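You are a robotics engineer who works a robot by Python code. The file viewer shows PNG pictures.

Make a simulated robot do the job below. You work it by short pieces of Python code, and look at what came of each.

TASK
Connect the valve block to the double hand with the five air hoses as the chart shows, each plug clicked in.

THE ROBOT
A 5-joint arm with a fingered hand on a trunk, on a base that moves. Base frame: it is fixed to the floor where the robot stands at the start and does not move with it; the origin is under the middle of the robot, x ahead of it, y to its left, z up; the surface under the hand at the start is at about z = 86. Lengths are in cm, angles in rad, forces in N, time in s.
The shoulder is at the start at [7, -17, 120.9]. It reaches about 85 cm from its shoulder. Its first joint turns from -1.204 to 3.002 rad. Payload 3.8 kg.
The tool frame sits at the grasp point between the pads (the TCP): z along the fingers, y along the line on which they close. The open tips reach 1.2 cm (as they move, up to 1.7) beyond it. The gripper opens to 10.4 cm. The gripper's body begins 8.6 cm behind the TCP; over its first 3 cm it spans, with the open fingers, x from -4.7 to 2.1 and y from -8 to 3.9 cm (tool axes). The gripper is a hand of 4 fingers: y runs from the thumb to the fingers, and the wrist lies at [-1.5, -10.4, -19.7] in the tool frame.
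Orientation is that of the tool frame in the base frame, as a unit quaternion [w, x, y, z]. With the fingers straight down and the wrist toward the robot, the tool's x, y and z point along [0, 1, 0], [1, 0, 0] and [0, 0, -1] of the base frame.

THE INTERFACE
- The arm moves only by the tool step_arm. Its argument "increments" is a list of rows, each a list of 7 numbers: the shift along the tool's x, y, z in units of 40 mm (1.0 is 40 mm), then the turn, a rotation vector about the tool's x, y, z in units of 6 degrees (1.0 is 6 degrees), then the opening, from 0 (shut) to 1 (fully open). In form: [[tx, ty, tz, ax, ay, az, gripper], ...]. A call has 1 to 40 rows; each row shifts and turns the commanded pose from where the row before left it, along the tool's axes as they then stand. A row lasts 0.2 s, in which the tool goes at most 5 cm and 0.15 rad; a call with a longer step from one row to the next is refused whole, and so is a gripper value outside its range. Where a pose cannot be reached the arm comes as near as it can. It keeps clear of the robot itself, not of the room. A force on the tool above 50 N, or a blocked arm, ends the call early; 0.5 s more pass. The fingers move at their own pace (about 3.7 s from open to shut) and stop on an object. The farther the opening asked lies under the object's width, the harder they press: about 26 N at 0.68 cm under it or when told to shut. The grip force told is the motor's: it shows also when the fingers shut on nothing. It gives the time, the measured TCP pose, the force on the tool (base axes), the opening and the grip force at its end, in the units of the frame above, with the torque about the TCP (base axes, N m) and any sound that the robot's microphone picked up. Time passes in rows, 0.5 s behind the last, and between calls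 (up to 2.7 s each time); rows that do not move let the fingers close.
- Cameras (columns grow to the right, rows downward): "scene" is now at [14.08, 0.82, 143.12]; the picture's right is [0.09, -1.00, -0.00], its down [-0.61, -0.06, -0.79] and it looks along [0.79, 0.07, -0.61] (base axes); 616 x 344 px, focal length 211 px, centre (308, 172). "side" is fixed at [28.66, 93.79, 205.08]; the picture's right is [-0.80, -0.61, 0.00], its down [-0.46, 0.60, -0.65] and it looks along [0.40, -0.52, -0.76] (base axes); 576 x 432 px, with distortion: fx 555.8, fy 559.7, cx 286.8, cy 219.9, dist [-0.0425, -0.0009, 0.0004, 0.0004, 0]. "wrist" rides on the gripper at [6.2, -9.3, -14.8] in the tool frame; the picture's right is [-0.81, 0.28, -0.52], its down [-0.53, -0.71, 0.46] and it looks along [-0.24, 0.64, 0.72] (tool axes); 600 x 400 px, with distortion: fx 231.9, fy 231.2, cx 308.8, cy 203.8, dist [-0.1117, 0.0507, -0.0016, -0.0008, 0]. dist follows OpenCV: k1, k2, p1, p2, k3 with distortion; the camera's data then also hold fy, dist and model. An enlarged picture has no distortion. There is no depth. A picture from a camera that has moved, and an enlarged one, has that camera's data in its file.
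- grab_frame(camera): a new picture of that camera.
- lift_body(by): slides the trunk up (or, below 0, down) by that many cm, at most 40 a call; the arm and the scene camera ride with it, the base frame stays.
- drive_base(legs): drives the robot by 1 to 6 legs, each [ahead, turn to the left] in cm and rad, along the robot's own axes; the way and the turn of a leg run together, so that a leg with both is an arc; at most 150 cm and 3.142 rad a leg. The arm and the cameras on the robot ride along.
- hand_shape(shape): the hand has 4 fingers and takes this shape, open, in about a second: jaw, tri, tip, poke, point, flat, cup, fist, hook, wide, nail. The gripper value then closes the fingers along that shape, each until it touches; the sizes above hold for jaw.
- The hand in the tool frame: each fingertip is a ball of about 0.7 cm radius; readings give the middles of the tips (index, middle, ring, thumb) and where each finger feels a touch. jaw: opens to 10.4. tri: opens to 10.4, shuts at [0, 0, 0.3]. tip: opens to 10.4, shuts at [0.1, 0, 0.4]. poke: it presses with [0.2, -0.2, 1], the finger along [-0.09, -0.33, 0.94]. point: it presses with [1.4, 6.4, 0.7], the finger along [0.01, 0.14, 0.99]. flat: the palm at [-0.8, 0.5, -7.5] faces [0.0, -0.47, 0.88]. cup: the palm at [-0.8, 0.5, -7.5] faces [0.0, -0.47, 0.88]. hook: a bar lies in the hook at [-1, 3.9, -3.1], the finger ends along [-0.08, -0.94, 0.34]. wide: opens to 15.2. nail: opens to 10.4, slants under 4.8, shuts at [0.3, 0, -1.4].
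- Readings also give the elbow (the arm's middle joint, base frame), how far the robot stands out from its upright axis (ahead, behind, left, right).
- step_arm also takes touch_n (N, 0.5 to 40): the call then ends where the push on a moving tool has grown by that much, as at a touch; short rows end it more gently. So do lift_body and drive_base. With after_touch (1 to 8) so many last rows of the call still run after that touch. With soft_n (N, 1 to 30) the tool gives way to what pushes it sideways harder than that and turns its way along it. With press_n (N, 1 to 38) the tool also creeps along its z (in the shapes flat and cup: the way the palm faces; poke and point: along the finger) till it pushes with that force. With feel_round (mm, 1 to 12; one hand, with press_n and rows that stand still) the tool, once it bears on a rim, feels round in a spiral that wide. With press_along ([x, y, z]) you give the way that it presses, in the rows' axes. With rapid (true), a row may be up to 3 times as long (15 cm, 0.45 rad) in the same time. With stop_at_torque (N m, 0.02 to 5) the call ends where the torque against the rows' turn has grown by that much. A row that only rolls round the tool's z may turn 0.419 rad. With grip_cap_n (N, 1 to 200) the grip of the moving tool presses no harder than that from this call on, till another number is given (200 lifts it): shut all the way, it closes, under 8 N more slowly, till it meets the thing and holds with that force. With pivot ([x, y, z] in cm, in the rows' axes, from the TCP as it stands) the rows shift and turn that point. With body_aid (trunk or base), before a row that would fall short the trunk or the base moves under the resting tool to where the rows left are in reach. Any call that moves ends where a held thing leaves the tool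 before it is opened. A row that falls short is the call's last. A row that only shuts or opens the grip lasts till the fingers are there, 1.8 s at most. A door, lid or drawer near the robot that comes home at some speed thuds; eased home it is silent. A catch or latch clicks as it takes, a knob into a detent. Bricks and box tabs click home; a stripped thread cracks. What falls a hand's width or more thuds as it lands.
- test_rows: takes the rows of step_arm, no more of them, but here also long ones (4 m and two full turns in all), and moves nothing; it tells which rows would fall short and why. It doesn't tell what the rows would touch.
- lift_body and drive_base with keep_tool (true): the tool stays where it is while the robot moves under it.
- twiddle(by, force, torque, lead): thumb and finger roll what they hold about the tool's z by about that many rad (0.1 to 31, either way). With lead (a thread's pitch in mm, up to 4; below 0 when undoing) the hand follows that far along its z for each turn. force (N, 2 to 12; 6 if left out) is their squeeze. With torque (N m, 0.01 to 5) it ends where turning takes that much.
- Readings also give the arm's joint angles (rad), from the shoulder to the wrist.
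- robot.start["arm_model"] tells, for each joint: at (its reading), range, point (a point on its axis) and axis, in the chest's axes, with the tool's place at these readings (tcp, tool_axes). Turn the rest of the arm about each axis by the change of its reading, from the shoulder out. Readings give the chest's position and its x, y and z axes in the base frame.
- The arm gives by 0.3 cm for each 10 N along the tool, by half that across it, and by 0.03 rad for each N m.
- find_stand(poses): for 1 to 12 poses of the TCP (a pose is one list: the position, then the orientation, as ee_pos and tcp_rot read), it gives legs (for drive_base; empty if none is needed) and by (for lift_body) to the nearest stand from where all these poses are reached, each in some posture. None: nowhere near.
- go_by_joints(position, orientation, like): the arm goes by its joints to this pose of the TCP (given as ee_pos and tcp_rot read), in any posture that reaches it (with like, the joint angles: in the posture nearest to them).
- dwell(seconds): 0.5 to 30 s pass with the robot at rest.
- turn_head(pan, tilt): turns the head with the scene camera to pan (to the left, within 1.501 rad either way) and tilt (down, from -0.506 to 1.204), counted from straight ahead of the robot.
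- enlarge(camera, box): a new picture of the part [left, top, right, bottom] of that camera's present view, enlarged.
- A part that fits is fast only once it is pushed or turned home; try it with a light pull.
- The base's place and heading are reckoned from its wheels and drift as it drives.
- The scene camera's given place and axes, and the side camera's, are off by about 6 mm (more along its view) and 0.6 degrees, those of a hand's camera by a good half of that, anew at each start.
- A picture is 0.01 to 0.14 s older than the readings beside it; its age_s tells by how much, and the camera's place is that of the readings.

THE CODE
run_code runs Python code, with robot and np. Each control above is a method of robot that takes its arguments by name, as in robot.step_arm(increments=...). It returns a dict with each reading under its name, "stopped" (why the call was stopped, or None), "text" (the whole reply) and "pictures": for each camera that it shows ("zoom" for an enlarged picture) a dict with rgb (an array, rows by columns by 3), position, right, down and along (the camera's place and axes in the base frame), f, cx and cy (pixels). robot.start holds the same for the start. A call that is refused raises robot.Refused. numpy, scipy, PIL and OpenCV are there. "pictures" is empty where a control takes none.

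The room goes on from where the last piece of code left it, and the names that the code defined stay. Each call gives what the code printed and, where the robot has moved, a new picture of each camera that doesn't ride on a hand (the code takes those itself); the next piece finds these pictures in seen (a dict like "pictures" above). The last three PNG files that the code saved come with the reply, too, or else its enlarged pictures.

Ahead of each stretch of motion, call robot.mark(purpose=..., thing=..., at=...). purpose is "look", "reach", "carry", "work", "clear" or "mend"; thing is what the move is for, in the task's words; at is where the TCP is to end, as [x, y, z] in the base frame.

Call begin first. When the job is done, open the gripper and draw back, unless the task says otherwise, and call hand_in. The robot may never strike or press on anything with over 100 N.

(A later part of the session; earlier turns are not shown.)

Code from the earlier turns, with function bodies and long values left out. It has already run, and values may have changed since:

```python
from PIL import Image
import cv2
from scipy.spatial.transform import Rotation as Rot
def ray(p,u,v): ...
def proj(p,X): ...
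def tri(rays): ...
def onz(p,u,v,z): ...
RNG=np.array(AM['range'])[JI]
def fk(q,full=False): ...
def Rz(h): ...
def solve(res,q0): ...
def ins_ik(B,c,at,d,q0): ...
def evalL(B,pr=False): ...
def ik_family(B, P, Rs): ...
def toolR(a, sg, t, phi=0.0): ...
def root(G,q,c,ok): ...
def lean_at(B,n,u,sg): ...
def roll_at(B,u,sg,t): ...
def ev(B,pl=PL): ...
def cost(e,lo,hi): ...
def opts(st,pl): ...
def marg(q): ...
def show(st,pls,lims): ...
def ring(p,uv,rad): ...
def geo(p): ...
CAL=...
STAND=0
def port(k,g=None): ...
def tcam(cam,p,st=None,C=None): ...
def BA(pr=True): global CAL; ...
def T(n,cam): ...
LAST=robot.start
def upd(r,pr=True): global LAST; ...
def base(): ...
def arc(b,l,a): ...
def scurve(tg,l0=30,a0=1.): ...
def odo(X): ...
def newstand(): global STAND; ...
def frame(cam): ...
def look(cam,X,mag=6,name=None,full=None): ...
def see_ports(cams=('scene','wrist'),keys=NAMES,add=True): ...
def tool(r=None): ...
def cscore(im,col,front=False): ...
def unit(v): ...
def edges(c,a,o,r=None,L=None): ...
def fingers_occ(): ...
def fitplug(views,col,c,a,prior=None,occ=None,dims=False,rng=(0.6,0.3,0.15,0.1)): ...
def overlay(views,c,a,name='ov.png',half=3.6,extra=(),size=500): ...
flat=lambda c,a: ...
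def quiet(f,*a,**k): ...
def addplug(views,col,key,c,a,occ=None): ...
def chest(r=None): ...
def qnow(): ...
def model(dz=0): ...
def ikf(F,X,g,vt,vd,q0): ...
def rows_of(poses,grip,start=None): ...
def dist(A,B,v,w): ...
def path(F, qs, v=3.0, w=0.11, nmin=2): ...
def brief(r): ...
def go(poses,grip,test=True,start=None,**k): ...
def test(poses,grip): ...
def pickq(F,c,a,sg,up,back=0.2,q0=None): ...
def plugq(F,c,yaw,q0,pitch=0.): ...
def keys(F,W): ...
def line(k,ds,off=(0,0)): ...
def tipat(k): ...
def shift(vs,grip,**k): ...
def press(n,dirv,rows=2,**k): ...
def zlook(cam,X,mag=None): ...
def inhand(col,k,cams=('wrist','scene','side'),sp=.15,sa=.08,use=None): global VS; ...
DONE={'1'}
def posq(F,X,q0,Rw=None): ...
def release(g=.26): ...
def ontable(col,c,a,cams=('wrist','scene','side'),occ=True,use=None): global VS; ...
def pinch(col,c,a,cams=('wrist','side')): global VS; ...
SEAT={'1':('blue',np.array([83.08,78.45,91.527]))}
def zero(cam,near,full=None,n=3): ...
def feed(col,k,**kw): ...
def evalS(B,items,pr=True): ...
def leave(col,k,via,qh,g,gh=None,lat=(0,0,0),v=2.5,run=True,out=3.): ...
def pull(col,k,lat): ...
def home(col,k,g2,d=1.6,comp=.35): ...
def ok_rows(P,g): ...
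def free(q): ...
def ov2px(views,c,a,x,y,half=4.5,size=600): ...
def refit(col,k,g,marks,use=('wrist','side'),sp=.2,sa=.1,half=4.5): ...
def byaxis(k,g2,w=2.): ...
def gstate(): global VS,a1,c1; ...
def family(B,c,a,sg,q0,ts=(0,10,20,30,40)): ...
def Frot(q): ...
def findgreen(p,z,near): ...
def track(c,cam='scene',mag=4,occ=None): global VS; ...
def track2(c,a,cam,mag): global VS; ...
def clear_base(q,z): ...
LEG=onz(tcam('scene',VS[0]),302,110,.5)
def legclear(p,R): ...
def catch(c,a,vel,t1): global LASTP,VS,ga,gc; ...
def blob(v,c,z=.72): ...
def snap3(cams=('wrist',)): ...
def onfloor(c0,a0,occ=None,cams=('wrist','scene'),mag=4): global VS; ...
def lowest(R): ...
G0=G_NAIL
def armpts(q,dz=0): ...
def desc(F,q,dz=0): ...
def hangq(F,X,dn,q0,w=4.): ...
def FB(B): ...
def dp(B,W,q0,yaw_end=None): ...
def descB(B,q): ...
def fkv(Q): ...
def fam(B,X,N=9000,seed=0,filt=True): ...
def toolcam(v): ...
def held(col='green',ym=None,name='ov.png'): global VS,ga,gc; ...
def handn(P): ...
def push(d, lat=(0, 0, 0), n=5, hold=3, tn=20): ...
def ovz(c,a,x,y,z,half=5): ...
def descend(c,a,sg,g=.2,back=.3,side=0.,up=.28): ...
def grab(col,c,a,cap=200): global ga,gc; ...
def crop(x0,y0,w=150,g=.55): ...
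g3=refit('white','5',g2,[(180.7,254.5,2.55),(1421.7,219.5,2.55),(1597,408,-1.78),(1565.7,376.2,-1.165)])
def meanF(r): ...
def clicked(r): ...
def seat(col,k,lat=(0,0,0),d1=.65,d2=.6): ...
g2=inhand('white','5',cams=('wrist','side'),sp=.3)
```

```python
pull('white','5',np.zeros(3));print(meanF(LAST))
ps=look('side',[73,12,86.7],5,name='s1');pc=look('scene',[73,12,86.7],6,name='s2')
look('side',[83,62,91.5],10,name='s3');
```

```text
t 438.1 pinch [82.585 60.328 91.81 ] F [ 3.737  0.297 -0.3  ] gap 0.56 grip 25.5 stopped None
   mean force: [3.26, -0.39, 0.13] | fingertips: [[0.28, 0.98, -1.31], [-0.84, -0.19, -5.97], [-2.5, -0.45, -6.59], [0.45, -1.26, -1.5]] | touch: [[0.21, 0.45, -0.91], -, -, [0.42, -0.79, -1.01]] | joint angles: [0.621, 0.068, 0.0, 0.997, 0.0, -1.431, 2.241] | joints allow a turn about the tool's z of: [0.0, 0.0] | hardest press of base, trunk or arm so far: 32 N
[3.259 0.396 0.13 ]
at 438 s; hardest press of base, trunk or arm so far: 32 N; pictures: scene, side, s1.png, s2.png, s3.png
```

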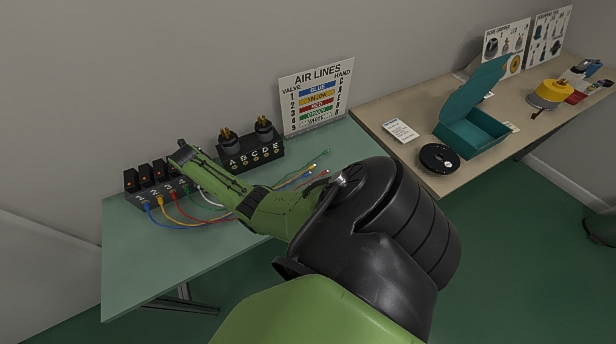

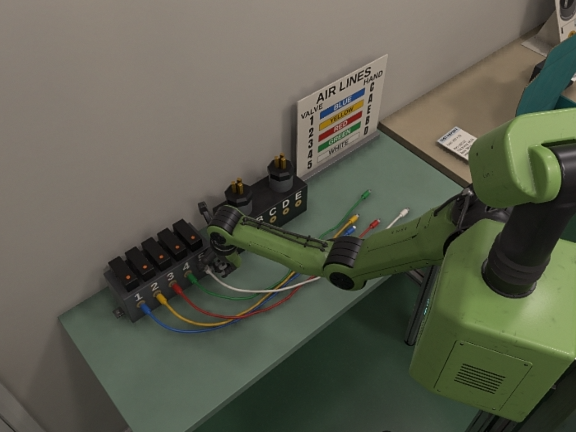

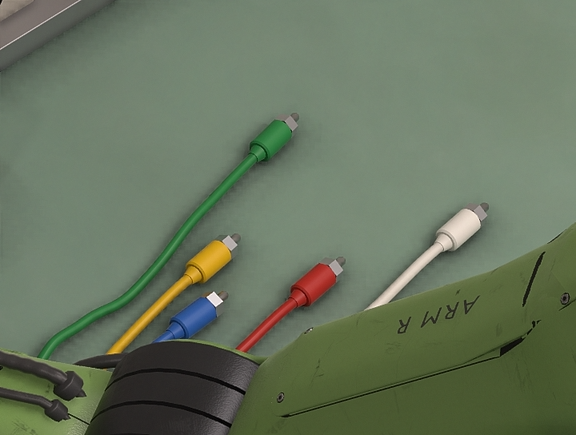

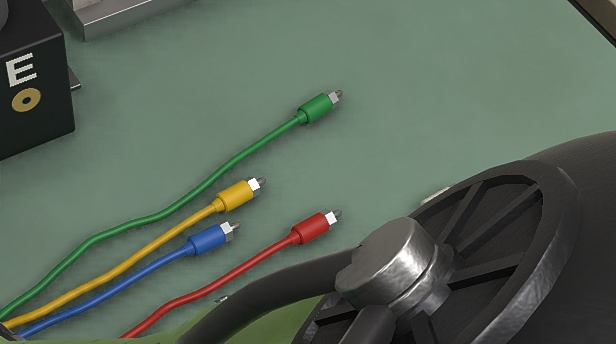

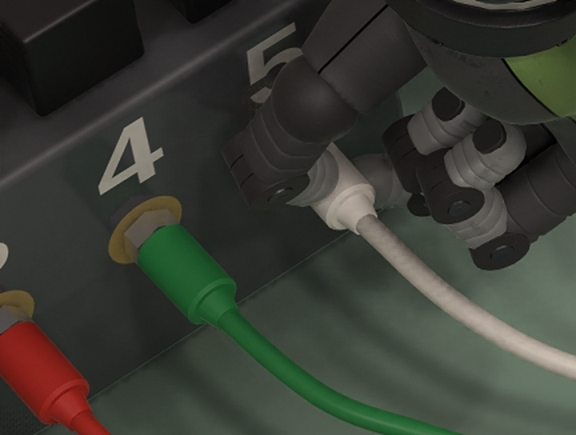

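```python
DONE.add('5');SEAT['5']=('white',np.array([83.1,port('5')[1]-.05,91.52]))
FREE={}
ts_=tcam('side',ps)
for col,cpx,tpx in [('green',(271,140),(296,116)),('yellow',(209,261),(238,237)),('blue',(194,318),(225,295)),('red',(314,284),(342,260)),('white',(459,229),(487,206))]:
    c0=onz(ts_,*cpx,86.69);a0=unit(onz(ts_,*tpx,86.69)-c0)
    FREE[col]=fitplug([ps]+([pc] if col!='white' else []),col,c0,a0,lambda c,a:[(c[2]-86.69)/.02,a[2]/.005],rng=(.3,.15,.1))
def ikv(B,X,vt,vd,Q,it=25):
    # batch IK: B (N,4), pinch at X, tool vector vt along vd
    Q=np.array(Q,float)*np.ones((len(B),1));Rb=Rot.from_euler('z',B[:,2:3]).as_matrix();x=np.einsum('nji,nj->ni',Rb,X-B[:,[0,1,3]]);d=np.einsum('nji,j->ni',Rb,vd);vt=np.broadcast_to(vt,(len(B),3))
    for i in range(it+1):
        p,R,pts,ax=fkv(Q);p=p+R@G0;v=np.einsum('nij,nj->ni',R,vt);e=np.c_[x-p,25*(d-v)]
        if i==it: break
        J=np.concatenate([np.cross(ax,p[:,None]-pts),25*np.cross(ax,v[:,None])],2).transpose(0,2,1)
        dq=np.linalg.solve(J.transpose(0,2,1)@J+(3 if i<8 else .05)*np.eye(5),np.einsum('nji,nj->ni',J,e)[...,None])[...,0]
        Q=np.clip(Q+dq/np.maximum(1,np.abs(dq).max(1,keepdims=True)/.3),RNG[:,0],RNG[:,1])
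    return Q,np.linalg.norm(e,axis=1),Rb@R
GB=np.array([[n_,u_,h_,z_] for n_ in (14,18,22,26,30,34) for u_ in range(10,95,5) for h_ in np.arange(-.7,.8,.1) for z_ in (139.4,148.5)])
OKs=[];LE=[];QS=[]
for col,(c,a) in FREE.items():
    Q,e,R_=ikv(GB,c+[0,0,.3],np.array([0,1.,0]),np.cross([0,0,-1.],a),(.4,.5,.8,-1.7,2.7));ln=np.degrees(np.arcsin(R_[:,:,2]@a))
    ok=(e<.05)&(R_[:,2,2]<-.5);OKs.append(ok);LE.append(ln);QS.append(Q);print(col,ok.sum(),(ok&(ln>10)).sum())
    for i in np.nonzero(ok)[0][np.argsort(-ln[ok])][:6]: print('   ',GB[i].round(2),Q[i].round(2),ln[i].round())
```

```text
green c [77.982  8.381 86.695] a [ 0.171 -0.985 -0.001] r,L 0.724 2.330 [('side', 39, 0.014), ('scene', 39, 0.025)]
yellow c [73.62  17.852 86.695] a [ 0.094 -0.996  0.   ] r,L 0.758 2.330 [('side', 39, 0.014), ('scene', 39, 0.014)]
blue c [71.212 21.458 86.693] a [ 0.028 -1.    -0.   ] r,L 0.725 2.330 [('side', 39, 0.013), ('scene', 39, 0.012)]
red c [68.577 14.57  86.691] a [ 0.089 -0.996 -0.001] r,L 0.724 2.330 [('side', 39, 0.016), ('scene', 39, 0.011)]
white c [66.055  5.263 86.69 ] a [ 0.075 -0.997  0.   ] r,L 0.726 2.330 [('side', 39, 0.016)]
green 28 10
    [ 30.   55.    0.3 139.4] [ 0.53  0.61  0.48 -1.65  2.91] 22.0
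    [ 34.   55.    0.2 139.4] [ 0.38  0.55  0.8  -1.8   2.92] 22.0
    [ 34.   50.    0.2 139.4] [ 0.34  0.49  0.95 -1.92  2.98] 21.0
    [ 34.   60.    0.2 139.4] [ 0.53  0.62  0.49 -1.62  2.8 ] 19.0
    [ 26.   40.    0.3 139.4] [ 0.62  0.41  0.58 -1.85  3.  ] 14.0
    [ 30.   45.    0.2 139.4] [ 0.52  0.42  0.74 -1.9   2.92] 13.0
yellow 37 11
    [ 34.   75.    0.2 139.4] [ 0.43  0.68  0.48 -1.55  2.91] 28.0
    [ 30.   65.    0.2 139.4] [ 0.42  0.56  0.72 -1.79  2.98] 24.0
    [ 34.   65.    0.1 139.4] [ 0.34  0.51  0.92 -1.89  2.94] 21.0
    [ 34.   70.    0.1 139.4] [ 0.43  0.57  0.7  -1.75  2.86] 20.0
    [ 34.   60.    0.1 139.4] [ 0.3   0.44  1.06 -1.99  2.99] 19.0
    [ 26.   55.    0.2 139.4] [ 0.54  0.42  0.7  -1.89  3.  ] 16.0
blue 41 9
    [ 34.   75.    0.1 139.4] [ 0.36  0.59  0.76 -1.76  2.97] 26.0
    [ 30.   75.    0.2 139.4] [ 0.51  0.64  0.45 -1.61  2.96] 25.0
    [ 30.   65.    0.1 139.4] [ 0.41  0.45  0.87 -1.93  3.  ] 19.0
    [ 30.   70.    0.1 139.4] [ 0.5   0.52  0.66 -1.8   2.92] 19.0
    [ 34.   70.   -0.  139.4] [ 0.42  0.47  0.87 -1.89  2.88] 16.0
    [ 34.   65.   -0.  139.4] [ 0.35  0.4   1.03 -2.    2.94] 15.0
red 75 18
    [ 30.   75.    0.3 139.4] [ 0.4   0.76  0.27 -1.36  3.  ] 35.0
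    [ 34.   70.    0.1 139.4] [ 0.21  0.62  0.92 -1.75  3.  ] 30.0
    [ 34.   75.    0.1 139.4] [ 0.35  0.68  0.63 -1.57  2.88] 28.0
    [ 26.   65.    0.2 139.4] [ 0.43  0.6   0.65 -1.72  2.96] 25.0
    [ 30.   65.    0.1 139.4] [ 0.34  0.55  0.87 -1.82  2.93] 23.0
    [ 30.   60.    0.1 139.4] [ 0.28  0.49  1.04 -1.94  2.99] 22.0
white 96 22
    [ 26.   60.    0.2 139.4] [ 0.38  0.65  0.61 -1.64  2.99] 29.0
    [ 30.   60.    0.1 139.4] [ 0.29  0.61  0.84 -1.75  2.96] 27.0
    [ 34.   60.   -0.  139.4] [ 0.24  0.57  1.   -1.82  2.9 ] 24.0
    [ 34.   65.   -0.  139.4] [ 0.36  0.63  0.73 -1.66  2.8 ] 23.0
    [ 34.   55.   -0.  139.4] [ 0.18  0.51  1.16 -1.94  2.95] 23.0
    [ 18.   50.    0.3 139.4] [ 0.61  0.59  0.36 -1.65  2.99] 22.0
at 438 s; hardest press of base, trunk or arm so far: 32 N; pictures: none, as the robot has not moved
```

```python
NS,US,HS_,ZS=np.arange(16,37,4),np.arange(40,96,5),np.arange(-.3,.81,.05),np.array([124,129,134,139.4])
GB=np.array([[n_,u_,h_,z_] for n_ in NS for u_ in US for z_ in ZS for h_ in HS_]);sh=(len(NS),len(US),len(ZS),len(HS_))
JOB=[('yellow','A'),('green','B'),('blue','C'),('white','D'),('red','E')];RES={}
for col,k in JOB:
    c,a=FREE[col];a=Rz(np.radians(8))@a
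    Q,e,R_=ikv(GB,c+[0,0,.3],np.array([0,1.,0]),np.cross([0,0,-1.],a),(.4,.6,.8,-1.7,2.8),it=20);ln=np.degrees(np.arcsin(R_[:,:,2]@a))
    mg=np.minimum(Q-RNG[:,0],RNG[:,1]-Q).min(1);ok=(e<.1)&(R_[:,2,2]<-.5)&(ln>14)&(ln<25)&(mg>.05)&(Q[:,2]>.55)
    t=np.radians(18);Q2,e2,R2=ikv(GB,port(k)-[2.1,0,0],np.array([np.cos(t),0,np.sin(t)]),np.array([1.,0,0]),(.5,.2,1.2,-1.5,2.2),it=20)
    ro=np.degrees(np.arcsin(-R2[:,2,1]));mg2=np.minimum(Q2-RNG[:,0],RNG[:,1]-Q2).min(1);ok2=(e2<.1)&(ro>25)&(ro<55)&(mg2>.08)&(Q2[:,2]>.6)&(R2[:,2,2]<0)
    RES[col]=[x.reshape(sh+x.shape[1:]) for x in (ok,Q,ln,ok2,Q2,ro)];print(col,ok.sum(),ok2.sum(),(ok&ok2).sum())
cnt=sum((RES[c][0].any(3)&RES[c][3].any(3)).astype(int) for c,_ in JOB);same=sum((RES[c][0]&RES[c][3]).any(3).astype(int) for c,_ in JOB)
for i,j,l in zip(*np.nonzero(cnt>=max(4,cnt.max()))):
    print(NS[i],US[j],ZS[l],cnt[i,j,l],same[i,j,l],[(k,HS_[RES[c][0][i,j,l]][[0,-1]].round(2).tolist() if RES[c][0][i,j,l].any() else None,HS_[RES[c][3][i,j,l]][[0,-1]].round(2).tolist() if RES[c][3][i,j,l].any() else None) for c,k in JOB])
```

```text
yellow 30 1759 10
green 39 1573 23
blue 33 1359 0
white 47 1150 18
red 46 930 0
24 60 139.4 4 1 [('A', [0.3, 0.3], [-0.3, 0.3]), ('B', None, [-0.3, 0.2]), ('C', [0.2, 0.2], [-0.3, 0.1]), ('D', [0.2, 0.2], [-0.3, 0.05]), ('E', [0.15, 0.2], [-0.3, -0.05])]
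32 60 139.4 4 2 [('A', [0.15, 0.15], [-0.3, 0.35]), ('B', [0.25, 0.25], [-0.3, 0.2]), ('C', None, [-0.3, 0.1]), ('D', [-0.0, 0.05], [-0.3, -0.0]), ('E', [0.1, 0.1], [-0.3, -0.15])]
36 65 139.4 4 1 [('A', [0.05, 0.1], [-0.3, 0.2]), ('B', [0.2, 0.2], [-0.3, 0.05]), ('C', None, [-0.3, -0.05]), ('D', [-0.05, -0.05], [-0.3, -0.2]), ('E', [-0.0, 0.05], [-0.3, -0.3])]
at 438 s; hardest press of base, trunk or arm so far: 32 N; pictures: none, as the robot has not moved
```

```python
NS,US,HS_,ZS=np.arange(16,33,4),np.arange(40,76,5),np.arange(-.1,.61,.05),np.array([129,134,139.4,144])
GB=np.array([[n_,u_,h_,z_] for n_ in NS for u_ in US for z_ in ZS for h_ in HS_]);sh=(len(NS),len(US),len(ZS),len(HS_))
def options(GB,c,a0,k,phs=(0,5,10,15),yws=(0,7,14)):
    best=np.full(len(GB),np.inf);info=np.zeros((len(GB),14))
    for ph in phs:
        for yw in yws:
            a=Rz(np.radians(yw))@a0;yd=np.cross([0,0,-1.],a)*np.cos(np.radians(ph))-np.array([0,0,np.sin(np.radians(ph))])
            Q,e,R_=ikv(GB,c+[0,0,.3],np.array([0,1.,0]),yd,(.4,.6,.8,-1.7,2.8),it=18);t=np.arcsin(R_[:,:,2]@a);ln=np.degrees(t)
            mg=np.minimum(Q-RNG[:,0],RNG[:,1]-Q).min(1);i=np.nonzero((e<.1)&(R_[:,2,2]<-.5)&(ln>12)&(ln<30)&(mg>.04)&(Q[:,2]>.55))[0]
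            if not len(i): continue
            Q2,e2,R2=ikv(GB[i],port(k)-[2.1,0,0],np.c_[np.cos(t[i]),0*t[i],np.sin(t[i])],np.array([1.,0,0]),(.5,.3,1.2,-1.5,2.2),it=18)
            ro=np.degrees(np.arcsin(-R2[:,2,1]));mg2=np.minimum(Q2-RNG[:,0],RNG[:,1]-Q2).min(1);ok2=(e2<.1)&(ro>13)&(ro<55)&(mg2>.06)&(Q2[:,2]>.6)&(R2[:,2,2]<0)
            cost=np.where(ok2,(ph/12)**2+(yw/12)**2+((ln[i]-19)/8)**2+(.05/mg[i])**2+(.07/np.maximum(mg2,1e-3))**2,np.inf);m=cost<best[i];best[i[m]]=cost[m]
            info[i[m]]=np.c_[np.full(len(i),ph),np.full(len(i),yw),ln[i],ro,Q[i],Q2][m]
    return best,info
RES={col:options(GB,*FREE[col],k) for col,k in JOB}
C_=np.array([RES[c][0] for c,_ in JOB]);print(np.isfinite(C_).sum(1));tot=np.minimum(C_,12).sum(0)
for i in np.argsort(tot)[:8]:
    print(GB[i].round(2),C_[:,i].round(1),[RES[c][1][i,:4].round().tolist() for c,_ in JOB])
Cr=C_.reshape((5,)+sh);tot2=np.minimum(Cr.min(4),12).sum(0)
for f_ in np.argsort(tot2.ravel())[:14]:
    i,j,l=np.unravel_index(f_,tot2.shape);print(NS[i],US[j],ZS[l],Cr[:,i,j,l].min(1).round(1),HS_[Cr[:,i,j,l].argmin(1)].round(2))
```

```text
[384 383 233 449 292]
[ 32.    65.     0.05 139.4 ] [0.5 2.  1.1 0.4 0.3] [[5.0, 0.0, 18.0, 32.0], [15.0, 7.0, 21.0, 28.0], [5.0, 7.0, 18.0, 22.0], [0.0, 0.0, 23.0, 18.0], [0.0, 0.0, 21.0, 14.0]]
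[ 32.   60.    0.1 144. ] [1.  2.1 1.6 0.9 0.6] [[5.0, 7.0, 15.0, 35.0], [15.0, 7.0, 21.0, 32.0], [0.0, 7.0, 13.0, 26.0], [0.0, 7.0, 24.0, 24.0], [0.0, 7.0, 18.0, 18.0]]
[ 32.   65.    0.  139.4] [0.9 3.  1.5 0.5 0.3] [[5.0, 0.0, 13.0, 33.0], [15.0, 14.0, 17.0, 29.0], [5.0, 7.0, 14.0, 24.0], [0.0, 7.0, 17.0, 20.0], [0.0, 0.0, 16.0, 16.0]]
[ 32.    60.     0.05 144.  ] [1.1 3.  1.8 0.4 0.5] [[5.0, 0.0, 13.0, 37.0], [15.0, 14.0, 17.0, 33.0], [5.0, 7.0, 13.0, 28.0], [0.0, 7.0, 18.0, 24.0], [0.0, 0.0, 16.0, 20.0]]
[ 28.   60.    0.1 139.4] [1.  3.  2.5 0.4 0.7] [[5.0, 0.0, 15.0, 35.0], [15.0, 14.0, 20.0, 31.0], [10.0, 14.0, 17.0, 26.0], [0.0, 0.0, 23.0, 22.0], [0.0, 0.0, 19.0, 17.0]]
[ 32.   60.    0.  139.4] [1.7 1.7 3.4 0.1 1. ] [[10.0, 7.0, 13.0, 39.0], [15.0, 0.0, 17.0, 35.0], [15.0, 14.0, 15.0, 30.0], [0.0, 0.0, 20.0, 25.0], [5.0, 7.0, 17.0, 20.0]]
[ 32.    60.     0.05 139.4 ] [1.3 1.5 3.  1.  1.1] [[5.0, 0.0, 16.0, 37.0], [10.0, 7.0, 14.0, 32.0], [10.0, 14.0, 16.0, 27.0], [0.0, 7.0, 25.0, 24.0], [5.0, 7.0, 21.0, 19.0]]
[ 28.    60.     0.15 139.4 ] [0.6 2.4 2.3 2.2 0.8] [[0.0, 0.0, 15.0, 33.0], [15.0, 7.0, 24.0, 30.0], [5.0, 14.0, 17.0, 24.0], [0.0, 7.0, 28.0, 22.0], [0.0, 7.0, 22.0, 16.0]]
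32 65 139.4 [0.3 1.9 1.1 0.2 0.3] [ 0.1   0.2   0.05 -0.05  0.  ]
32 60 144.0 [0.8 2.1 1.6 0.4 0.5] [ 0.15  0.1   0.1  -0.05  0.05]
32 60 139.4 [0.9 0.6 2.9 0.1 1. ] [ 0.1   0.15 -0.05  0.    0.  ]
28 60 139.4 [0.6 2.2 2.3 0.3 0.7] [0.2  0.25 0.15 0.   0.05]
32 70 134.0 [0.5 2.9 2.4 0.4 0.7] [ 0.1   0.05 -0.1  -0.05 -0.1 ]
32 55 144.0 [1.3 1.  3.8 0.3 0.9] [0.15 0.25 0.1  0.   0.1 ]
24 55 139.4 [1.  2.6 3.  0.4 0.9] [0.25 0.3  0.2  0.05 0.2 ]
28 65 134.0 [0.8 2.2 3.8 0.1 1.2] [ 0.1   0.2   0.    0.05 -0.05]
32 55 139.4 [2.6 0.2 4.6 0.3 2.2] [0.05 0.2  0.05 0.   0.  ]
20 50 139.4 [1.9 3.1 3.1 0.5 1.4] [0.4  0.3  0.3  0.2  0.25]
28 65 139.4 [0.5 inf 0.7 0.7 0.4] [ 0.2  -0.1   0.15  0.05  0.05]
32 65 144.0 [0.6 inf 0.8 0.9 0.3] [ 0.2  -0.1   0.1   0.05  0.05]
32 70 139.4 [0.2 inf 0.3 1.8 0.4] [ 0.15 -0.1   0.05 -0.05 -0.05]
24 60 139.4 [0.6 inf 1.2 0.6 0.3] [ 0.3  -0.1   0.2   0.1   0.15]
at 438 s; hardest press of base, trunk or arm so far: 32 N; pictures: none, as the robot has not moved
```

```python
z_=chest()[0][2]
GB=np.array([[n_,u_,h_,z_] for n_ in (30,32,33) for u_ in (60,61.5,63,64.5,66) for h_ in np.arange(0,.17,.02)])
RES={col:options(GB,*FREE[col],k,phs=(0,4,8,12,15),yws=(0,5,10,14)) for col,k in JOB}
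C_=np.array([RES[c][0] for c,_ in JOB]);tot=np.minimum(C_,12).sum(0)
for i in np.argsort(tot)[:6]: print(GB[i].round(2),C_[:,i].round(1),[RES[c][1][i,:4].round().tolist() for c,_ in JOB])
TG_=np.array([32,63.5,.07]);legs=scurve(TG_,11,.5);print(legs)
FN=FB((*TG_,z_));cY,aY=FREE['yellow']
qY,e=pickq(FN,cY,aY,1,3.,.3,q0=np.array([.35,.5,.9,-1.9,2.9]));print(qY,e)
qU=posq(FN,cY+[-1,4,21],qY+[.2,0,.2,0,-.2]);print(qU,FN(qU)[0],FN(qU)[1][2])
b=base()
for l,an_ in legs:
    for w in (0,.25,.5,.75,1):
        B=arc(b,l*w,an_*w);p_,R_=FB((*B,z_))(qU);print(B.round(2),p_.round(),np.round(handn([(p_,R_)])),(Rz(-B[2])@(LEG-[B[0],B[1],0])).round())
    b=B
```

```text
[ 33.    66.     0.02 139.31] [0.4 2.4 1.  0.1 0.2] [[4.0, 0.0, 16.0, 32.0], [15.0, 10.0, 21.0, 28.0], [4.0, 5.0, 17.0, 22.0], [0.0, 0.0, 21.0, 18.0], [0.0, 0.0, 20.0, 13.0]]
[ 33.    64.5    0.02 139.31] [0.5 1.8 1.6 0.4 0.2] [[4.0, 0.0, 15.0, 33.0], [15.0, 5.0, 21.0, 29.0], [8.0, 10.0, 18.0, 24.0], [0.0, 0.0, 23.0, 20.0], [0.0, 0.0, 20.0, 15.0]]
[ 33.    64.5    0.   139.31] [0.8 1.8 1.7 0.1 0.3] [[4.0, 0.0, 13.0, 34.0], [15.0, 5.0, 18.0, 30.0], [8.0, 10.0, 16.0, 25.0], [0.0, 0.0, 20.0, 20.0], [0.0, 0.0, 17.0, 16.0]]
[ 32.    64.5    0.02 139.31] [0.7 2.3 1.5 0.1 0.2] [[4.0, 0.0, 14.0, 33.0], [15.0, 10.0, 19.0, 29.0], [8.0, 10.0, 17.0, 24.0], [0.0, 0.0, 20.0, 20.0], [0.0, 0.0, 18.0, 15.0]]
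[ 32.    64.5    0.04 139.31] [0.5 2.4 1.4 0.3 0.2] [[4.0, 0.0, 16.0, 33.0], [15.0, 10.0, 22.0, 29.0], [4.0, 5.0, 17.0, 23.0], [0.0, 0.0, 23.0, 19.0], [0.0, 0.0, 20.0, 14.0]]
[ 32.    66.     0.02 139.31] [0.7 3.  0.9 0.2 0.1] [[4.0, 0.0, 14.0, 32.0], [15.0, 14.0, 19.0, 28.0], [4.0, 5.0, 16.0, 22.0], [0.0, 5.0, 18.0, 18.0], [0.0, 0.0, 18.0, 14.0]]
[[11.514007202178876, 0.7842457418367407], [11.514007202178876, -1.2112268525131016]]
[ 0.425  0.478  0.958 -1.993  2.874] 1.7373944982690358e-13
[-0.133  0.752  2.225 -2.007  3.002] [ 73.615  21.47  106.475] [ 0.674 -0.389 -0.628]
[16.48 48.02  0.5 ] [ 72.  27. 106.] [ 73. 105.] [59. 17.  0.]
[18.86 49.63  0.69] [ 77.  40. 106.] [ 78. 105.] [58.  6.  0.]
[20.88 51.67  0.89] [ 80.  53. 106.] [ 80. 105.] [55. -5.  0.]
[22.47 54.07  1.09] [ 80.  67. 106.] [ 81. 105.] [ 50. -16.   0.]
[23.55 56.73  1.28] [ 78.  81. 106.] [ 79. 105.] [ 43. -25.   0.]
[23.55 56.73  1.28] [ 78.  81. 106.] [ 79. 105.] [ 43. -25.   0.]
[24.78 59.32  0.98] [ 84.  66. 106.] [ 84. 105.] [ 46. -11.   0.]
[26.72 61.44  0.68] [ 85.  51. 106.] [ 85. 105.] [44.  3.  0.]
[29.2  62.87  0.37] [ 81.  35. 106.] [ 83. 105.] [39. 15.  0.]
[32.   63.5   0.07] [ 74.  21. 106.] [ 76. 105.] [30. 26.  0.]
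at 438 s; hardest press of base, trunk or arm so far: 32 N; pictures: none, as the robot has not moved
```

```python
TG_=np.array([32.5,64.5,.03]);legs=scurve(TG_,11,.5);FN=FB((*TG_,z_));print(legs)
qU=np.array([-.05,.72,2.3,-1.95,2.6]);b=base();S_=[]
for l,an_ in legs:
    S_+=[FB((*arc(b,l*w,an_*w),z_))(qU) for w in np.linspace(0,1,9)];b=arc(b,l,an_)
print(handn(S_),S_[0][0],S_[-1][0])
assert handn(S_)[0]<87.5 and handn(S_)[1]>107
F,Kq=leave('white','5',(76,52,101),qU,.22,out=2.6)
P=path(F,Kq+[qU],v=3,w=.12);print(handn(P));assert ok_rows(P,.22)
robot.mark(purpose='reach',thing='yellow air hose, free plug',at=odo(cY))
r=go(P,.22)
r=upd(robot.drive_base(legs=legs),False);brief(r)
r=upd(robot.turn_head(pan=-.7,tilt=1.0),False)
newstand(); see_ports(('scene','wrist'),keys='ABCDE'); BA(False);print(base(),CAL['st'][-2:]);snap3(('scene','side','wrist'))
```

```text
[[12.164303503645343, 0.8340171906132832], [12.164303503645343, -1.300998301289644]]
(np.float64(86.22652647190282), np.float64(108.86265280206813)) [ 73.493  32.602 109.576] [ 76.465  25.069 109.576]
t 440.2 pinch [82.576 60.367 91.83 ] F [1.265 0.721 0.8  ] gap 2.27 grip 0.1 stopped None
   mean force: [0.47, -1.21, -0.17] | fingertips: [[0.16, 1.95, -1.24], [-0.8, -0.37, -4.77], [-2.53, -0.69, -5.68], [0.14, -1.95, -1.46]] | joint angles: [0.623, 0.068, 0.0, 0.99, 0.0, -1.429, 2.241] | joints allow a turn about the tool's z of: [0.0, 0.0] | hardest press of base, trunk or arm so far: 32 N
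(np.float64(83.65632158870277), np.float64(90.48827108820848))
every row is in reach
t 443.8 pinch [ 72.188  32.142 110.662] F [ 0.048 -0.194  0.1  ] gap 2.21 grip 0.1 stopped None
   fingertips: [[0.16, 1.95, -1.24], [-0.75, -0.4, -4.74], [-2.53, -0.69, -5.68], [0.14, -1.95, -1.46]] | joint angles: [-0.054, 0.719, 0.0, 2.307, 0.0, -1.953, 2.609] | joints allow a turn about the tool's z of: [0.0, 0.0] | hardest press of base, trunk or arm so far: 32 N
   rows 15 err [-0.037 -0.063 -0.031] [ 0.005  0.001 -0.002]
t 449.7 pinch [ 75.595  25.991 110.666] F [-0.632 -0.361 -0.9  ] gap 2.21 grip 0.0 stopped None
   fingertips: [[0.16, 1.95, -1.24], [-0.75, -0.4, -4.74], [-2.53, -0.69, -5.68], [0.14, -1.95, -1.46]] | joint angles: [-0.052, 0.719, 0.0, 2.307, 0.0, -1.957, 2.608] | hardest press of base, trunk or arm so far: 32 N
scene [('A', [0.1, -0.13]), ('B', [0.1, -0.1]), ('C', [0.11, -0.08]), ('D', [0.14, -0.07]), ('E', [0.14, -0.06])]
wrist [('D', [0.03, 0.01]), ('E', [0.06, 0.02])]
[32.487 64.336  0.049] [array([-0.021, -0.581,  0.239]), array([ 0.224, -1.053,  0.246])]
at 451 s; hardest press of base, trunk or arm so far: 32 N; pictures: scene, side, scene.png, side.png, wrist.png
```

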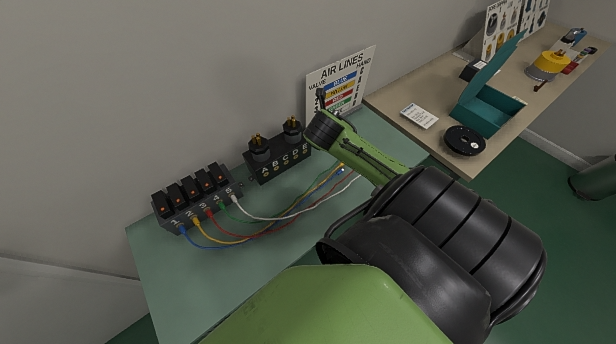

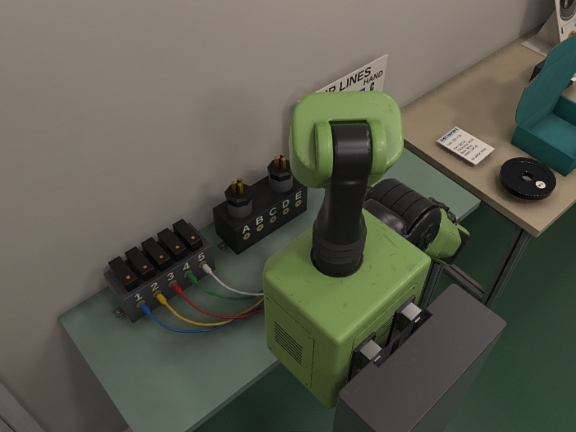

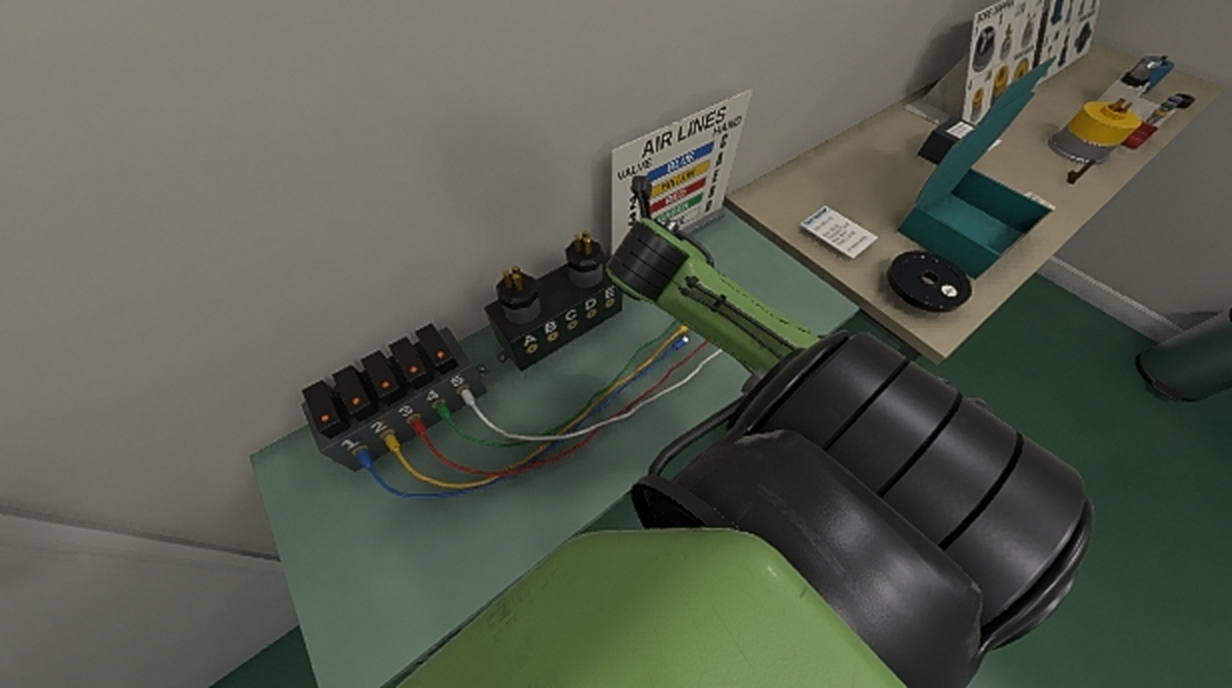

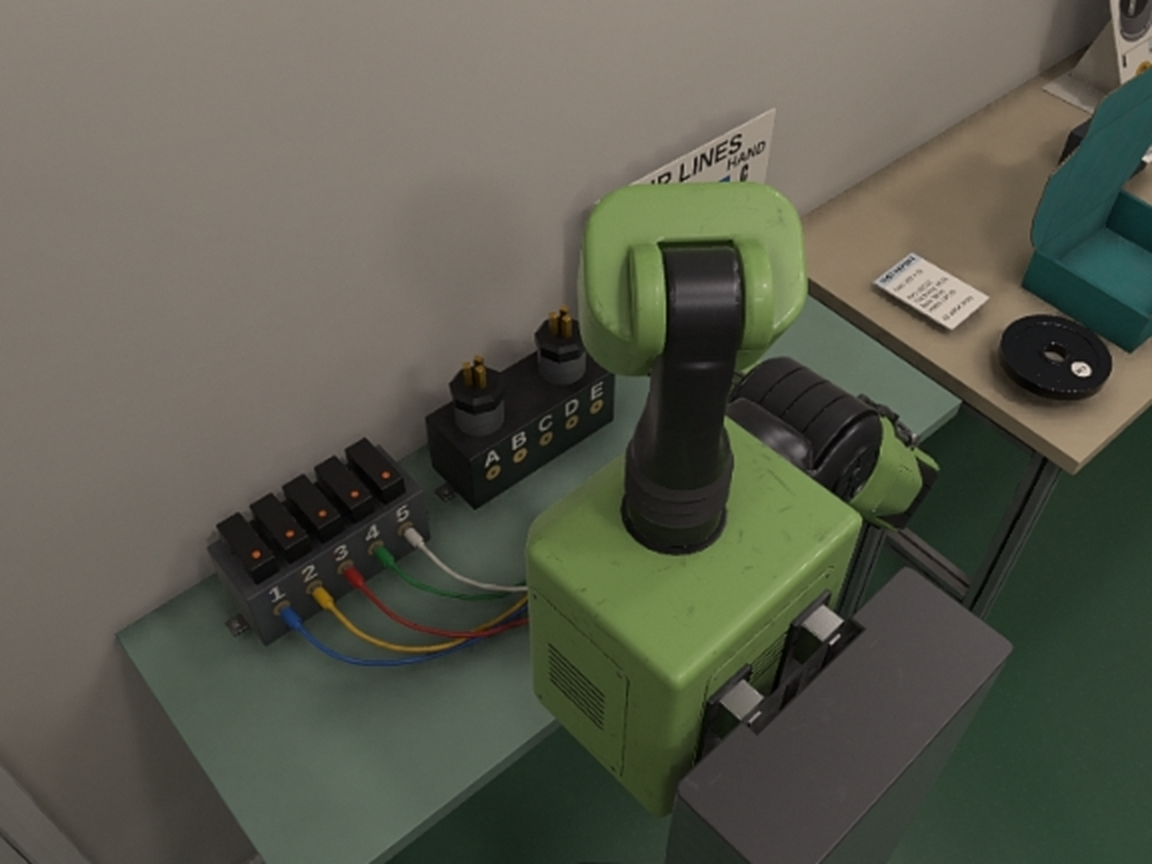

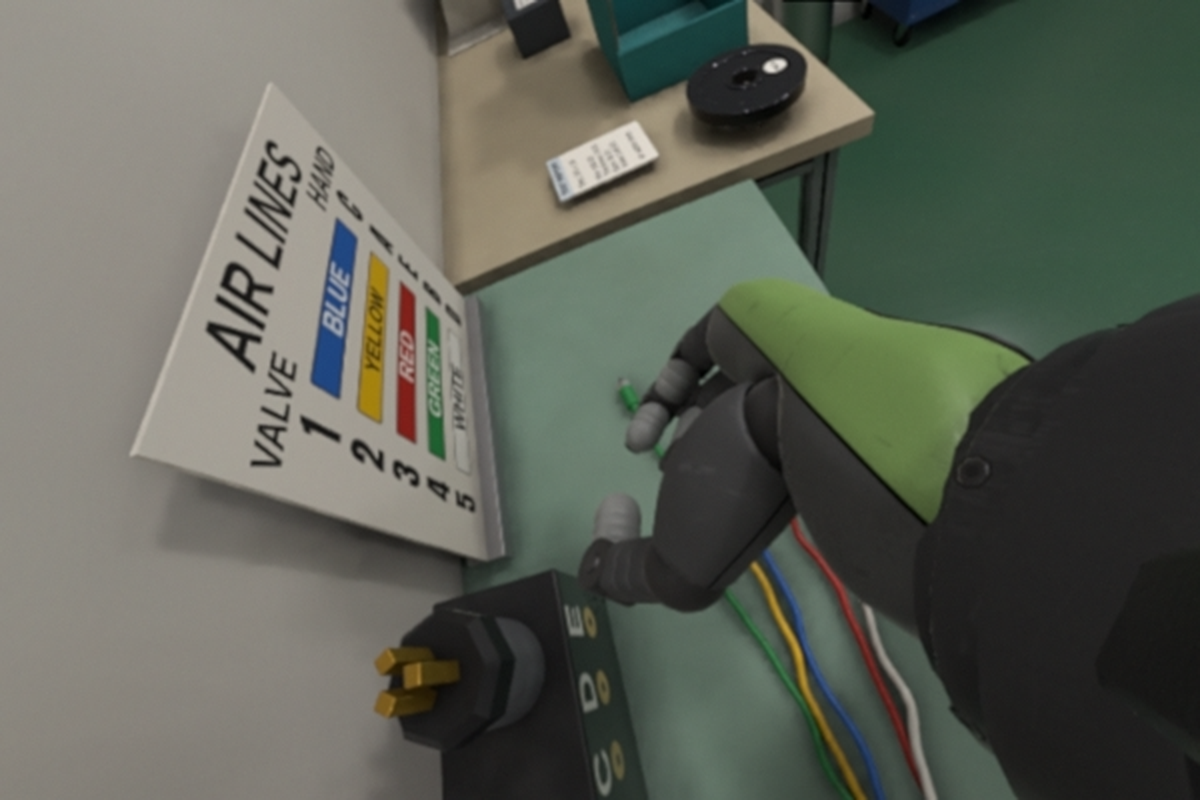

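```python
FW=frame('wrist');tS,tC,tW=tcam('side',seen['side']),tcam('scene',seen['scene']),tcam('wrist',FW)
for nm,o_ in [('jawR',[(tS,560,312),(tC,585,237),(tW,388,682)]),('capR',[(tS,560,334),(tC,584,254),(tW,448,674)]),('jawL',[(tS,475,362),(tC,515,271)]),('chartTL',[(tS,594,203),(tC,611,150),(tW,131,455)]),('chartBL',[(tC,612,264),(tW,487,560)]),('blkTR',[(tS,614,371),(tW,555,570)])]:
    print(nm,tri([ray(t,x/2,y/2) for t,x,y in o_]))
def body(F,q):
    # spheres (centre, radius) on hand, wrist, camera and forearm
    p,R=F(q);P_,R_,pts=fk(q,True);T=lambda x:p+R@(R_.T@(x-P_));el,w6,w7=T(pts[2]),T(pts[3]),T(pts[4])
    S=[(w6,4.6),(w7,3.9),(w6*.85+el*.15,4.),(w6*.7+el*.3,4.)]+[(p+R@np.array(x),r_) for x,r_ in [((6.9,-10,-15.6),2.6),((-1.2,-7.5,-15.8),3.6),((-1.2,-4,-12.5),3.8),((-1.2,0,-10),3.8),((.3,-4.2,-7),2.0),((.2,-4.4,-4),1.2),((.2,-4,-1.9),1.),((.5,3.3,-2.6),.9),((.8,4.3,-5),1.),((-3.2,3,-5),1.4)]]
    return np.array([np.r_[c,r_] for c,r_ in S])
F=model();im=np.array(Image.open('scene.png'))
for s in body(F,qnow()):
    uv=proj(tC,s[:3])*2;cv2.circle(im,tuple(map(int,uv)),int(2*tC['f']*s[3]/((s[:3]-tC['position'])@tC['along'])),(255,0,255),1)
Image.fromarray(im[130:400,480:840]).resize((1080,810),Image.BICUBIC).save('c.png')
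```

```text
jawR (array([ 89.86 ,  30.546, 106.7  ]), [0.1979739529313005, 0.360663139722984, 0.16503868879538663])
capR (array([ 89.984,  30.574, 102.463]), [0.3124690624295006, 0.15975064289286922, 0.1837162490674803])
jawL (array([ 91.297,  43.551, 105.087]), [0.04535849219156177, 0.045358492191553114])
chartTL (array([ 95.467,  20.281, 115.815]), [0.06640843356450456, 0.09265886247144729, 0.03746581702775002])
chartBL (array([93.11 , 21.66 , 91.329]), [0.1871570512820294, 0.1871570512820218])
blkTR (array([85.184, 25.208, 96.097]), [0.020368582626738328, 0.020368582626739726])
at 451 s; hardest press of base, trunk or arm so far: 32 N; pictures: c.png
```

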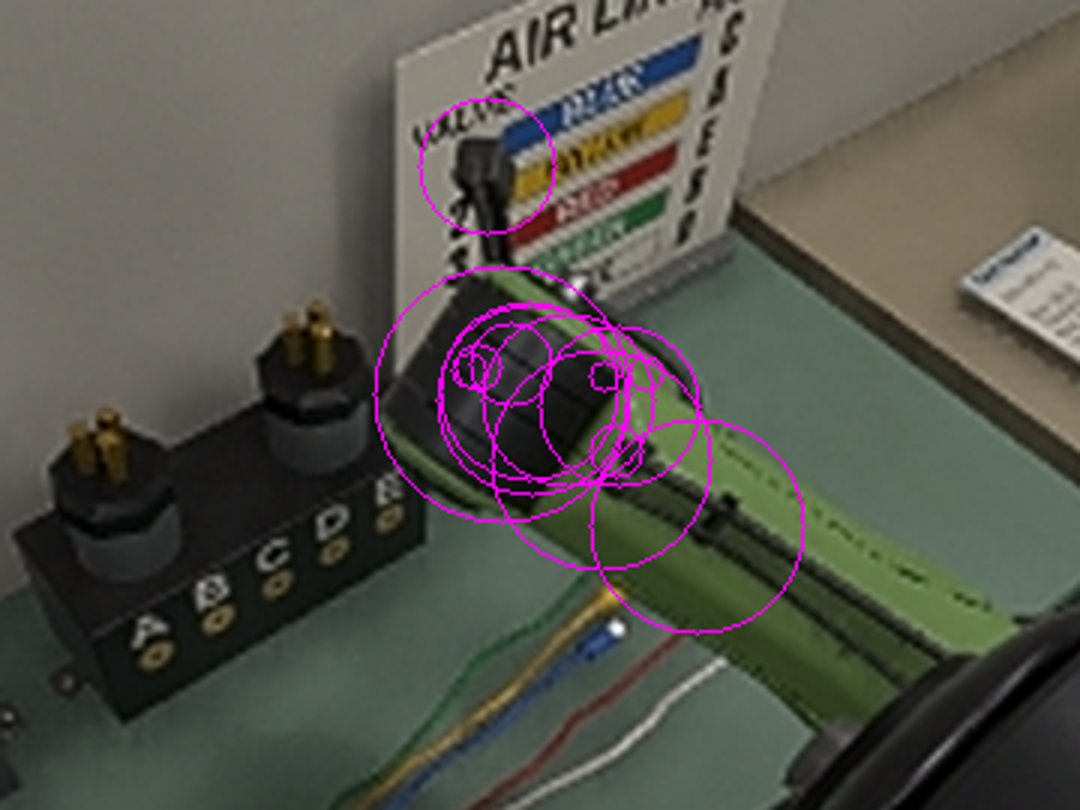

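```python
def sdf(X):
    bx=lambda lo,hi:np.linalg.norm(np.maximum(0,np.maximum(np.array(lo)-X,X-np.array(hi))),axis=1)
    cy=lambda u,r,zt:np.hypot(np.maximum(0,np.hypot(X[:,0]-90,X[:,1]-u)-r),np.maximum(0,X[:,2]-zt))
    ch=np.sqrt(np.maximum(0,93.1+(np.minimum(X[:,2],116)-91.3)*.096-X[:,0])**2+np.maximum(0,X[:,1]-21.7)**2+np.maximum(0,X[:,2]-116)**2)
    return np.min([bx((85,25.2,80),(95,49.8,96.3)),bx((85,57,80),(95,82,96.6)),bx((86.5,58,80),(94,81,100.3)),bx((90.5,-14,80),(99,22,90)),ch]+[cy(u,r,z) for u in(30.55,44.45) for r,z in((3.2,102.6),(1.7,106.8))],0)
def clr(F,q): S=body(F,q);d=sdf(S[:,:3])-S[:,3];return round(float(d.min()),1),int(d.argmin())
def pickq2(F,c,a,ph,yw,up,back=.35,q0=None,side=0.):
    a2=Rz(np.radians(yw))@a;y0=np.cross([0,0,-1.],a2);yd=y0*np.cos(np.radians(ph))-np.array([0,0,np.sin(np.radians(ph))])
    return ikf(F,c-a*back+side*y0+[0,0,up],G0,np.array([0,1.,0]),yd,np.array([.4,.55,.9,-1.8,2.85]) if q0 is None else q0)
def table(col,k,phs=(0,4,8,12,15),yws=(0,6,12),dz=0):
    F=model(dz);c,a=FREE[col]
    for ph in phs:
        for yw in yws:
            q,e=pickq2(F,c,a,ph,yw,.28)
            if e>.05: continue
            at=F(q)[1].T@Rz(np.radians(yw))@a;q2,e2=ikf(F,port(k)-[2.2,0,0],G0,at,np.array([1.,0,0]),np.array([.5,.3,1.2,-1.5,2.2]))
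            print(ph,yw,q.round(2),'lean %.0f'%np.degrees(np.arcsin(at[2])),clr(F,q),'e3 %.2f'%pickq2(F,c,a,ph,yw,3)[1],'| ins',q2.round(2),'%.2f roll %.0f'%(e2,np.degrees(np.arcsin(-F(q2)[1][2,1]))),clr(F,q2))
for col,k in JOB: print(col);table(col,k)
```

```text
yellow
0 0 [ 0.52  0.46  0.72 -1.85  2.81] lean 12 (1.5, 0) e3 0.00 | ins [ 0.19  0.11  1.67 -1.7   1.72] 0.00 roll 32 (1.2, 11)
0 6 [ 0.48  0.47  0.8  -1.86  2.7 ] lean 9 (1.8, 0) e3 0.00 | ins [ 0.22  0.11  1.64 -1.73  1.7 ] 0.00 roll 32 (0.9, 4)
0 12 [ 0.45  0.47  0.85 -1.86  2.59] lean 6 (2.1, 0) e3 0.00 | ins [ 0.24  0.11  1.61 -1.77  1.66] 0.00 roll 31 (0.5, 4)
4 0 [ 0.43  0.46  0.89 -1.86  2.89] lean 16 (1.8, 0) e3 0.00 | ins [ 0.15  0.11  1.71 -1.63  1.78] 0.00 roll 33 (1.3, 10)
4 6 [ 0.39  0.47  0.96 -1.85  2.8 ] lean 15 (2.3, 0) e3 0.00 | ins [ 0.17  0.11  1.69 -1.66  1.76] 0.00 roll 32 (1.3, 11)
4 12 [ 0.35  0.47  1.02 -1.85  2.7 ] lean 13 (2.9, 0) e3 0.00 | ins [ 0.18  0.11  1.68 -1.69  1.74] 0.00 roll 32 (1.3, 11)
8 0 [ 0.36  0.46  1.01 -1.84  2.97] lean 20 (2.5, 0) e3 0.00 | ins [ 0.11  0.11  1.74 -1.57  1.83] 0.00 roll 33 (1.4, 10)
8 6 [ 0.31  0.47  1.08 -1.83  2.88] lean 19 (3.2, 0) e3 0.00 | ins [ 0.13  0.11  1.73 -1.6   1.81] 0.00 roll 33 (1.3, 10)
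8 12 [ 0.28  0.48  1.14 -1.81  2.78] lean 18 (4.0, 0) e3 0.00 | ins [ 0.14  0.11  1.72 -1.62  1.8 ] 0.00 roll 33 (1.3, 10)
12 6 [ 0.25  0.47  1.17 -1.79  2.95] lean 22 (4.3, 0) e3 0.00 | ins [ 0.09  0.11  1.75 -1.54  1.86] 0.00 roll 34 (1.4, 10)
12 12 [ 0.21  0.48  1.22 -1.77  2.87] lean 22 (5.2, 0) e3 0.00 | ins [ 0.1   0.11  1.75 -1.55  1.85] 0.00 roll 34 (1.4, 10)
15 12 [ 0.17  0.49  1.28 -1.73  2.93] lean 24 (6.1, 0) e3 0.00 | ins [ 0.08  0.11  1.76 -1.51  1.88] 0.00 roll 34 (1.4, 10)
green
12 12 [ 0.56  0.57  0.59 -1.43  2.56] lean 17 (6.9, 4) e3 0.00 | ins [ 0.14  0.19  1.71 -1.61  1.78] 0.00 roll 28 (1.3, 10)
15 0 [ 0.64  0.57  0.45 -1.4   2.76] lean 20 (7.6, 0) e3 0.00 | ins [ 0.11  0.19  1.72 -1.57  1.81] 0.00 roll 28 (1.4, 10)
15 6 [ 0.52  0.57  0.64 -1.43  2.73] lean 22 (7.4, 0) e3 0.00 | ins [ 0.09  0.2   1.74 -1.53  1.84] 0.00 roll 29 (1.4, 10)
15 12 [ 0.44  0.57  0.77 -1.42  2.69] lean 24 (7.3, 0) e3 0.00 | ins [ 0.08  0.2   1.75 -1.51  1.86] 0.00 roll 29 (1.4, 10)
blue
0 0 [ 0.37  0.41  0.99 -1.99  2.98] lean 17 (1.1, 0) e3 1.84 | ins [ 0.14  0.27  1.68 -1.59  1.76] 0.00 roll 23 (1.3, 10)
0 6 [ 0.34  0.42  1.05 -1.99  2.87] lean 14 (1.8, 0) e3 1.66 | ins [ 0.16  0.27  1.65 -1.63  1.72] 0.00 roll 23 (1.3, 11)
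0 12 [ 0.31  0.43  1.1  -1.99  2.76] lean 11 (2.5, 0) e3 1.42 | ins [ 0.19  0.27  1.63 -1.67  1.69] 0.00 roll 22 (1.2, 11)
4 6 [ 0.28  0.42  1.16 -1.97  2.94] lean 17 (3.1, 0) e3 1.01 | ins [ 0.13  0.27  1.68 -1.58  1.77] 0.00 roll 23 (1.3, 10)
4 12 [ 0.24  0.43  1.21 -1.96  2.84] lean 15 (3.9, 0) e3 0.69 | ins [ 0.15  0.27  1.66 -1.61  1.74] 0.00 roll 23 (1.3, 11)
8 6 [ 0.22  0.43  1.24 -1.93  3.  ] lean 20 (4.4, 0) e3 0.36 | ins [ 0.1   0.28  1.71 -1.54  1.81] 0.00 roll 23 (1.4, 10)
8 12 [ 0.19  0.44  1.29 -1.92  2.91] lean 18 (5.3, 0) e3 0.00 | ins [ 0.12  0.28  1.69 -1.56  1.79] 0.00 roll 23 (1.3, 10)
12 12 [ 0.14  0.44  1.37 -1.87  2.97] lean 22 (6.7, 0) e3 0.00 | ins [ 0.09  0.28  1.71 -1.52  1.83] 0.00 roll 24 (1.4, 10)
white
0 0 [ 0.36  0.64  0.72 -1.66  2.85] lean 25 (10.4, 0) e3 0.00 | ins [ 0.06  0.37  1.7  -1.43  1.87] 0.00 roll 19 (1.4, 10)
0 6 [ 0.27  0.64  0.85 -1.66  2.81] lean 25 (10.4, 0) e3 0.00 | ins [ 0.06  0.37  1.7  -1.42  1.87] 0.00 roll 19 (1.4, 10)
0 12 [ 0.2   0.65  0.95 -1.65  2.76] lean 25 (10.8, 0) e3 0.00 | ins [ 0.06  0.37  1.7  -1.42  1.87] 0.00 roll 19 (1.4, 10)
4 0 [ 0.26  0.64  0.86 -1.65  2.97] lean 30 (10.2, 0) e3 0.09 | ins [ 0.01  0.38  1.72 -1.33  1.96] 0.00 roll 21 (1.4, 10)
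4 6 [ 0.19  0.65  0.96 -1.64  2.92] lean 30 (10.6, 0) e3 0.00 | ins [ 0.01  0.38  1.72 -1.33  1.96] 0.00 roll 21 (1.4, 10)
4 12 [ 0.12  0.66  1.05 -1.61  2.87] lean 30 (11.4, 0) e3 0.00 | ins [ 0.01  0.38  1.72 -1.33  1.96] 0.00 roll 21 (1.4, 10)
8 12 [ 0.06  0.66  1.12 -1.57  2.98] lean 34 (12.1, 0) e3 0.18 | ins [-0.03  0.38  1.73 -1.26  2.03] 0.00 roll 22 (1.5, 10)
red
0 0 [ 0.29  0.52  0.99 -1.89  2.92] lean 21 (5.4, 0) e3 0.00 | ins [ 0.09  0.44  1.62 -1.43  1.81] 0.00 roll 14 (1.4, 10)
0 6 [ 0.25  0.53  1.07 -1.88  2.83] lean 19 (6.1, 0) e3 0.00 | ins [ 0.1   0.43  1.61 -1.46  1.78] 0.00 roll 14 (1.3, 10)
0 12 [ 0.21  0.54  1.13 -1.87  2.74] lean 17 (6.9, 0) e3 0.00 | ins [ 0.12  0.43  1.6  -1.49  1.75] 0.00 roll 14 (1.3, 10)
4 0 [ 0.23  0.52  1.09 -1.87  3.  ] lean 25 (6.2, 0) e3 0.11 | ins [ 0.05  0.45  1.65 -1.37  1.87] 0.00 roll 15 (1.4, 10)
4 6 [ 0.18  0.53  1.17 -1.85  2.91] lean 23 (7.2, 0) e3 0.00 | ins [ 0.06  0.44  1.64 -1.39  1.84] 0.00 roll 14 (1.4, 10)
4 12 [ 0.14  0.54  1.23 -1.83  2.83] lean 22 (8.1, 0) e3 0.00 | ins [ 0.08  0.44  1.63 -1.42  1.82] 0.00 roll 14 (1.4, 10)
8 6 [ 0.13  0.54  1.24 -1.81  2.99] lean 27 (8.2, 0) e3 0.12 | ins [ 0.03  0.45  1.66 -1.34  1.9 ] 0.00 roll 15 (1.4, 10)
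8 12 [ 0.08  0.55  1.3  -1.78  2.92] lean 26 (9.2, 0) e3 0.00 | ins [ 0.04  0.45  1.65 -1.35  1.89] 0.00 roll 15 (1.4, 10)
12 12 [ 0.03  0.55  1.36 -1.73  3.  ] lean 29 (10.3, 0) e3 0.23 | ins [ 0.01  0.46  1.67 -1.29  1.94] 0.00 roll 16 (1.4, 10)
at 451 s; hardest press of base, trunk or arm so far: 32 N; pictures: none, as the robot has not moved
```

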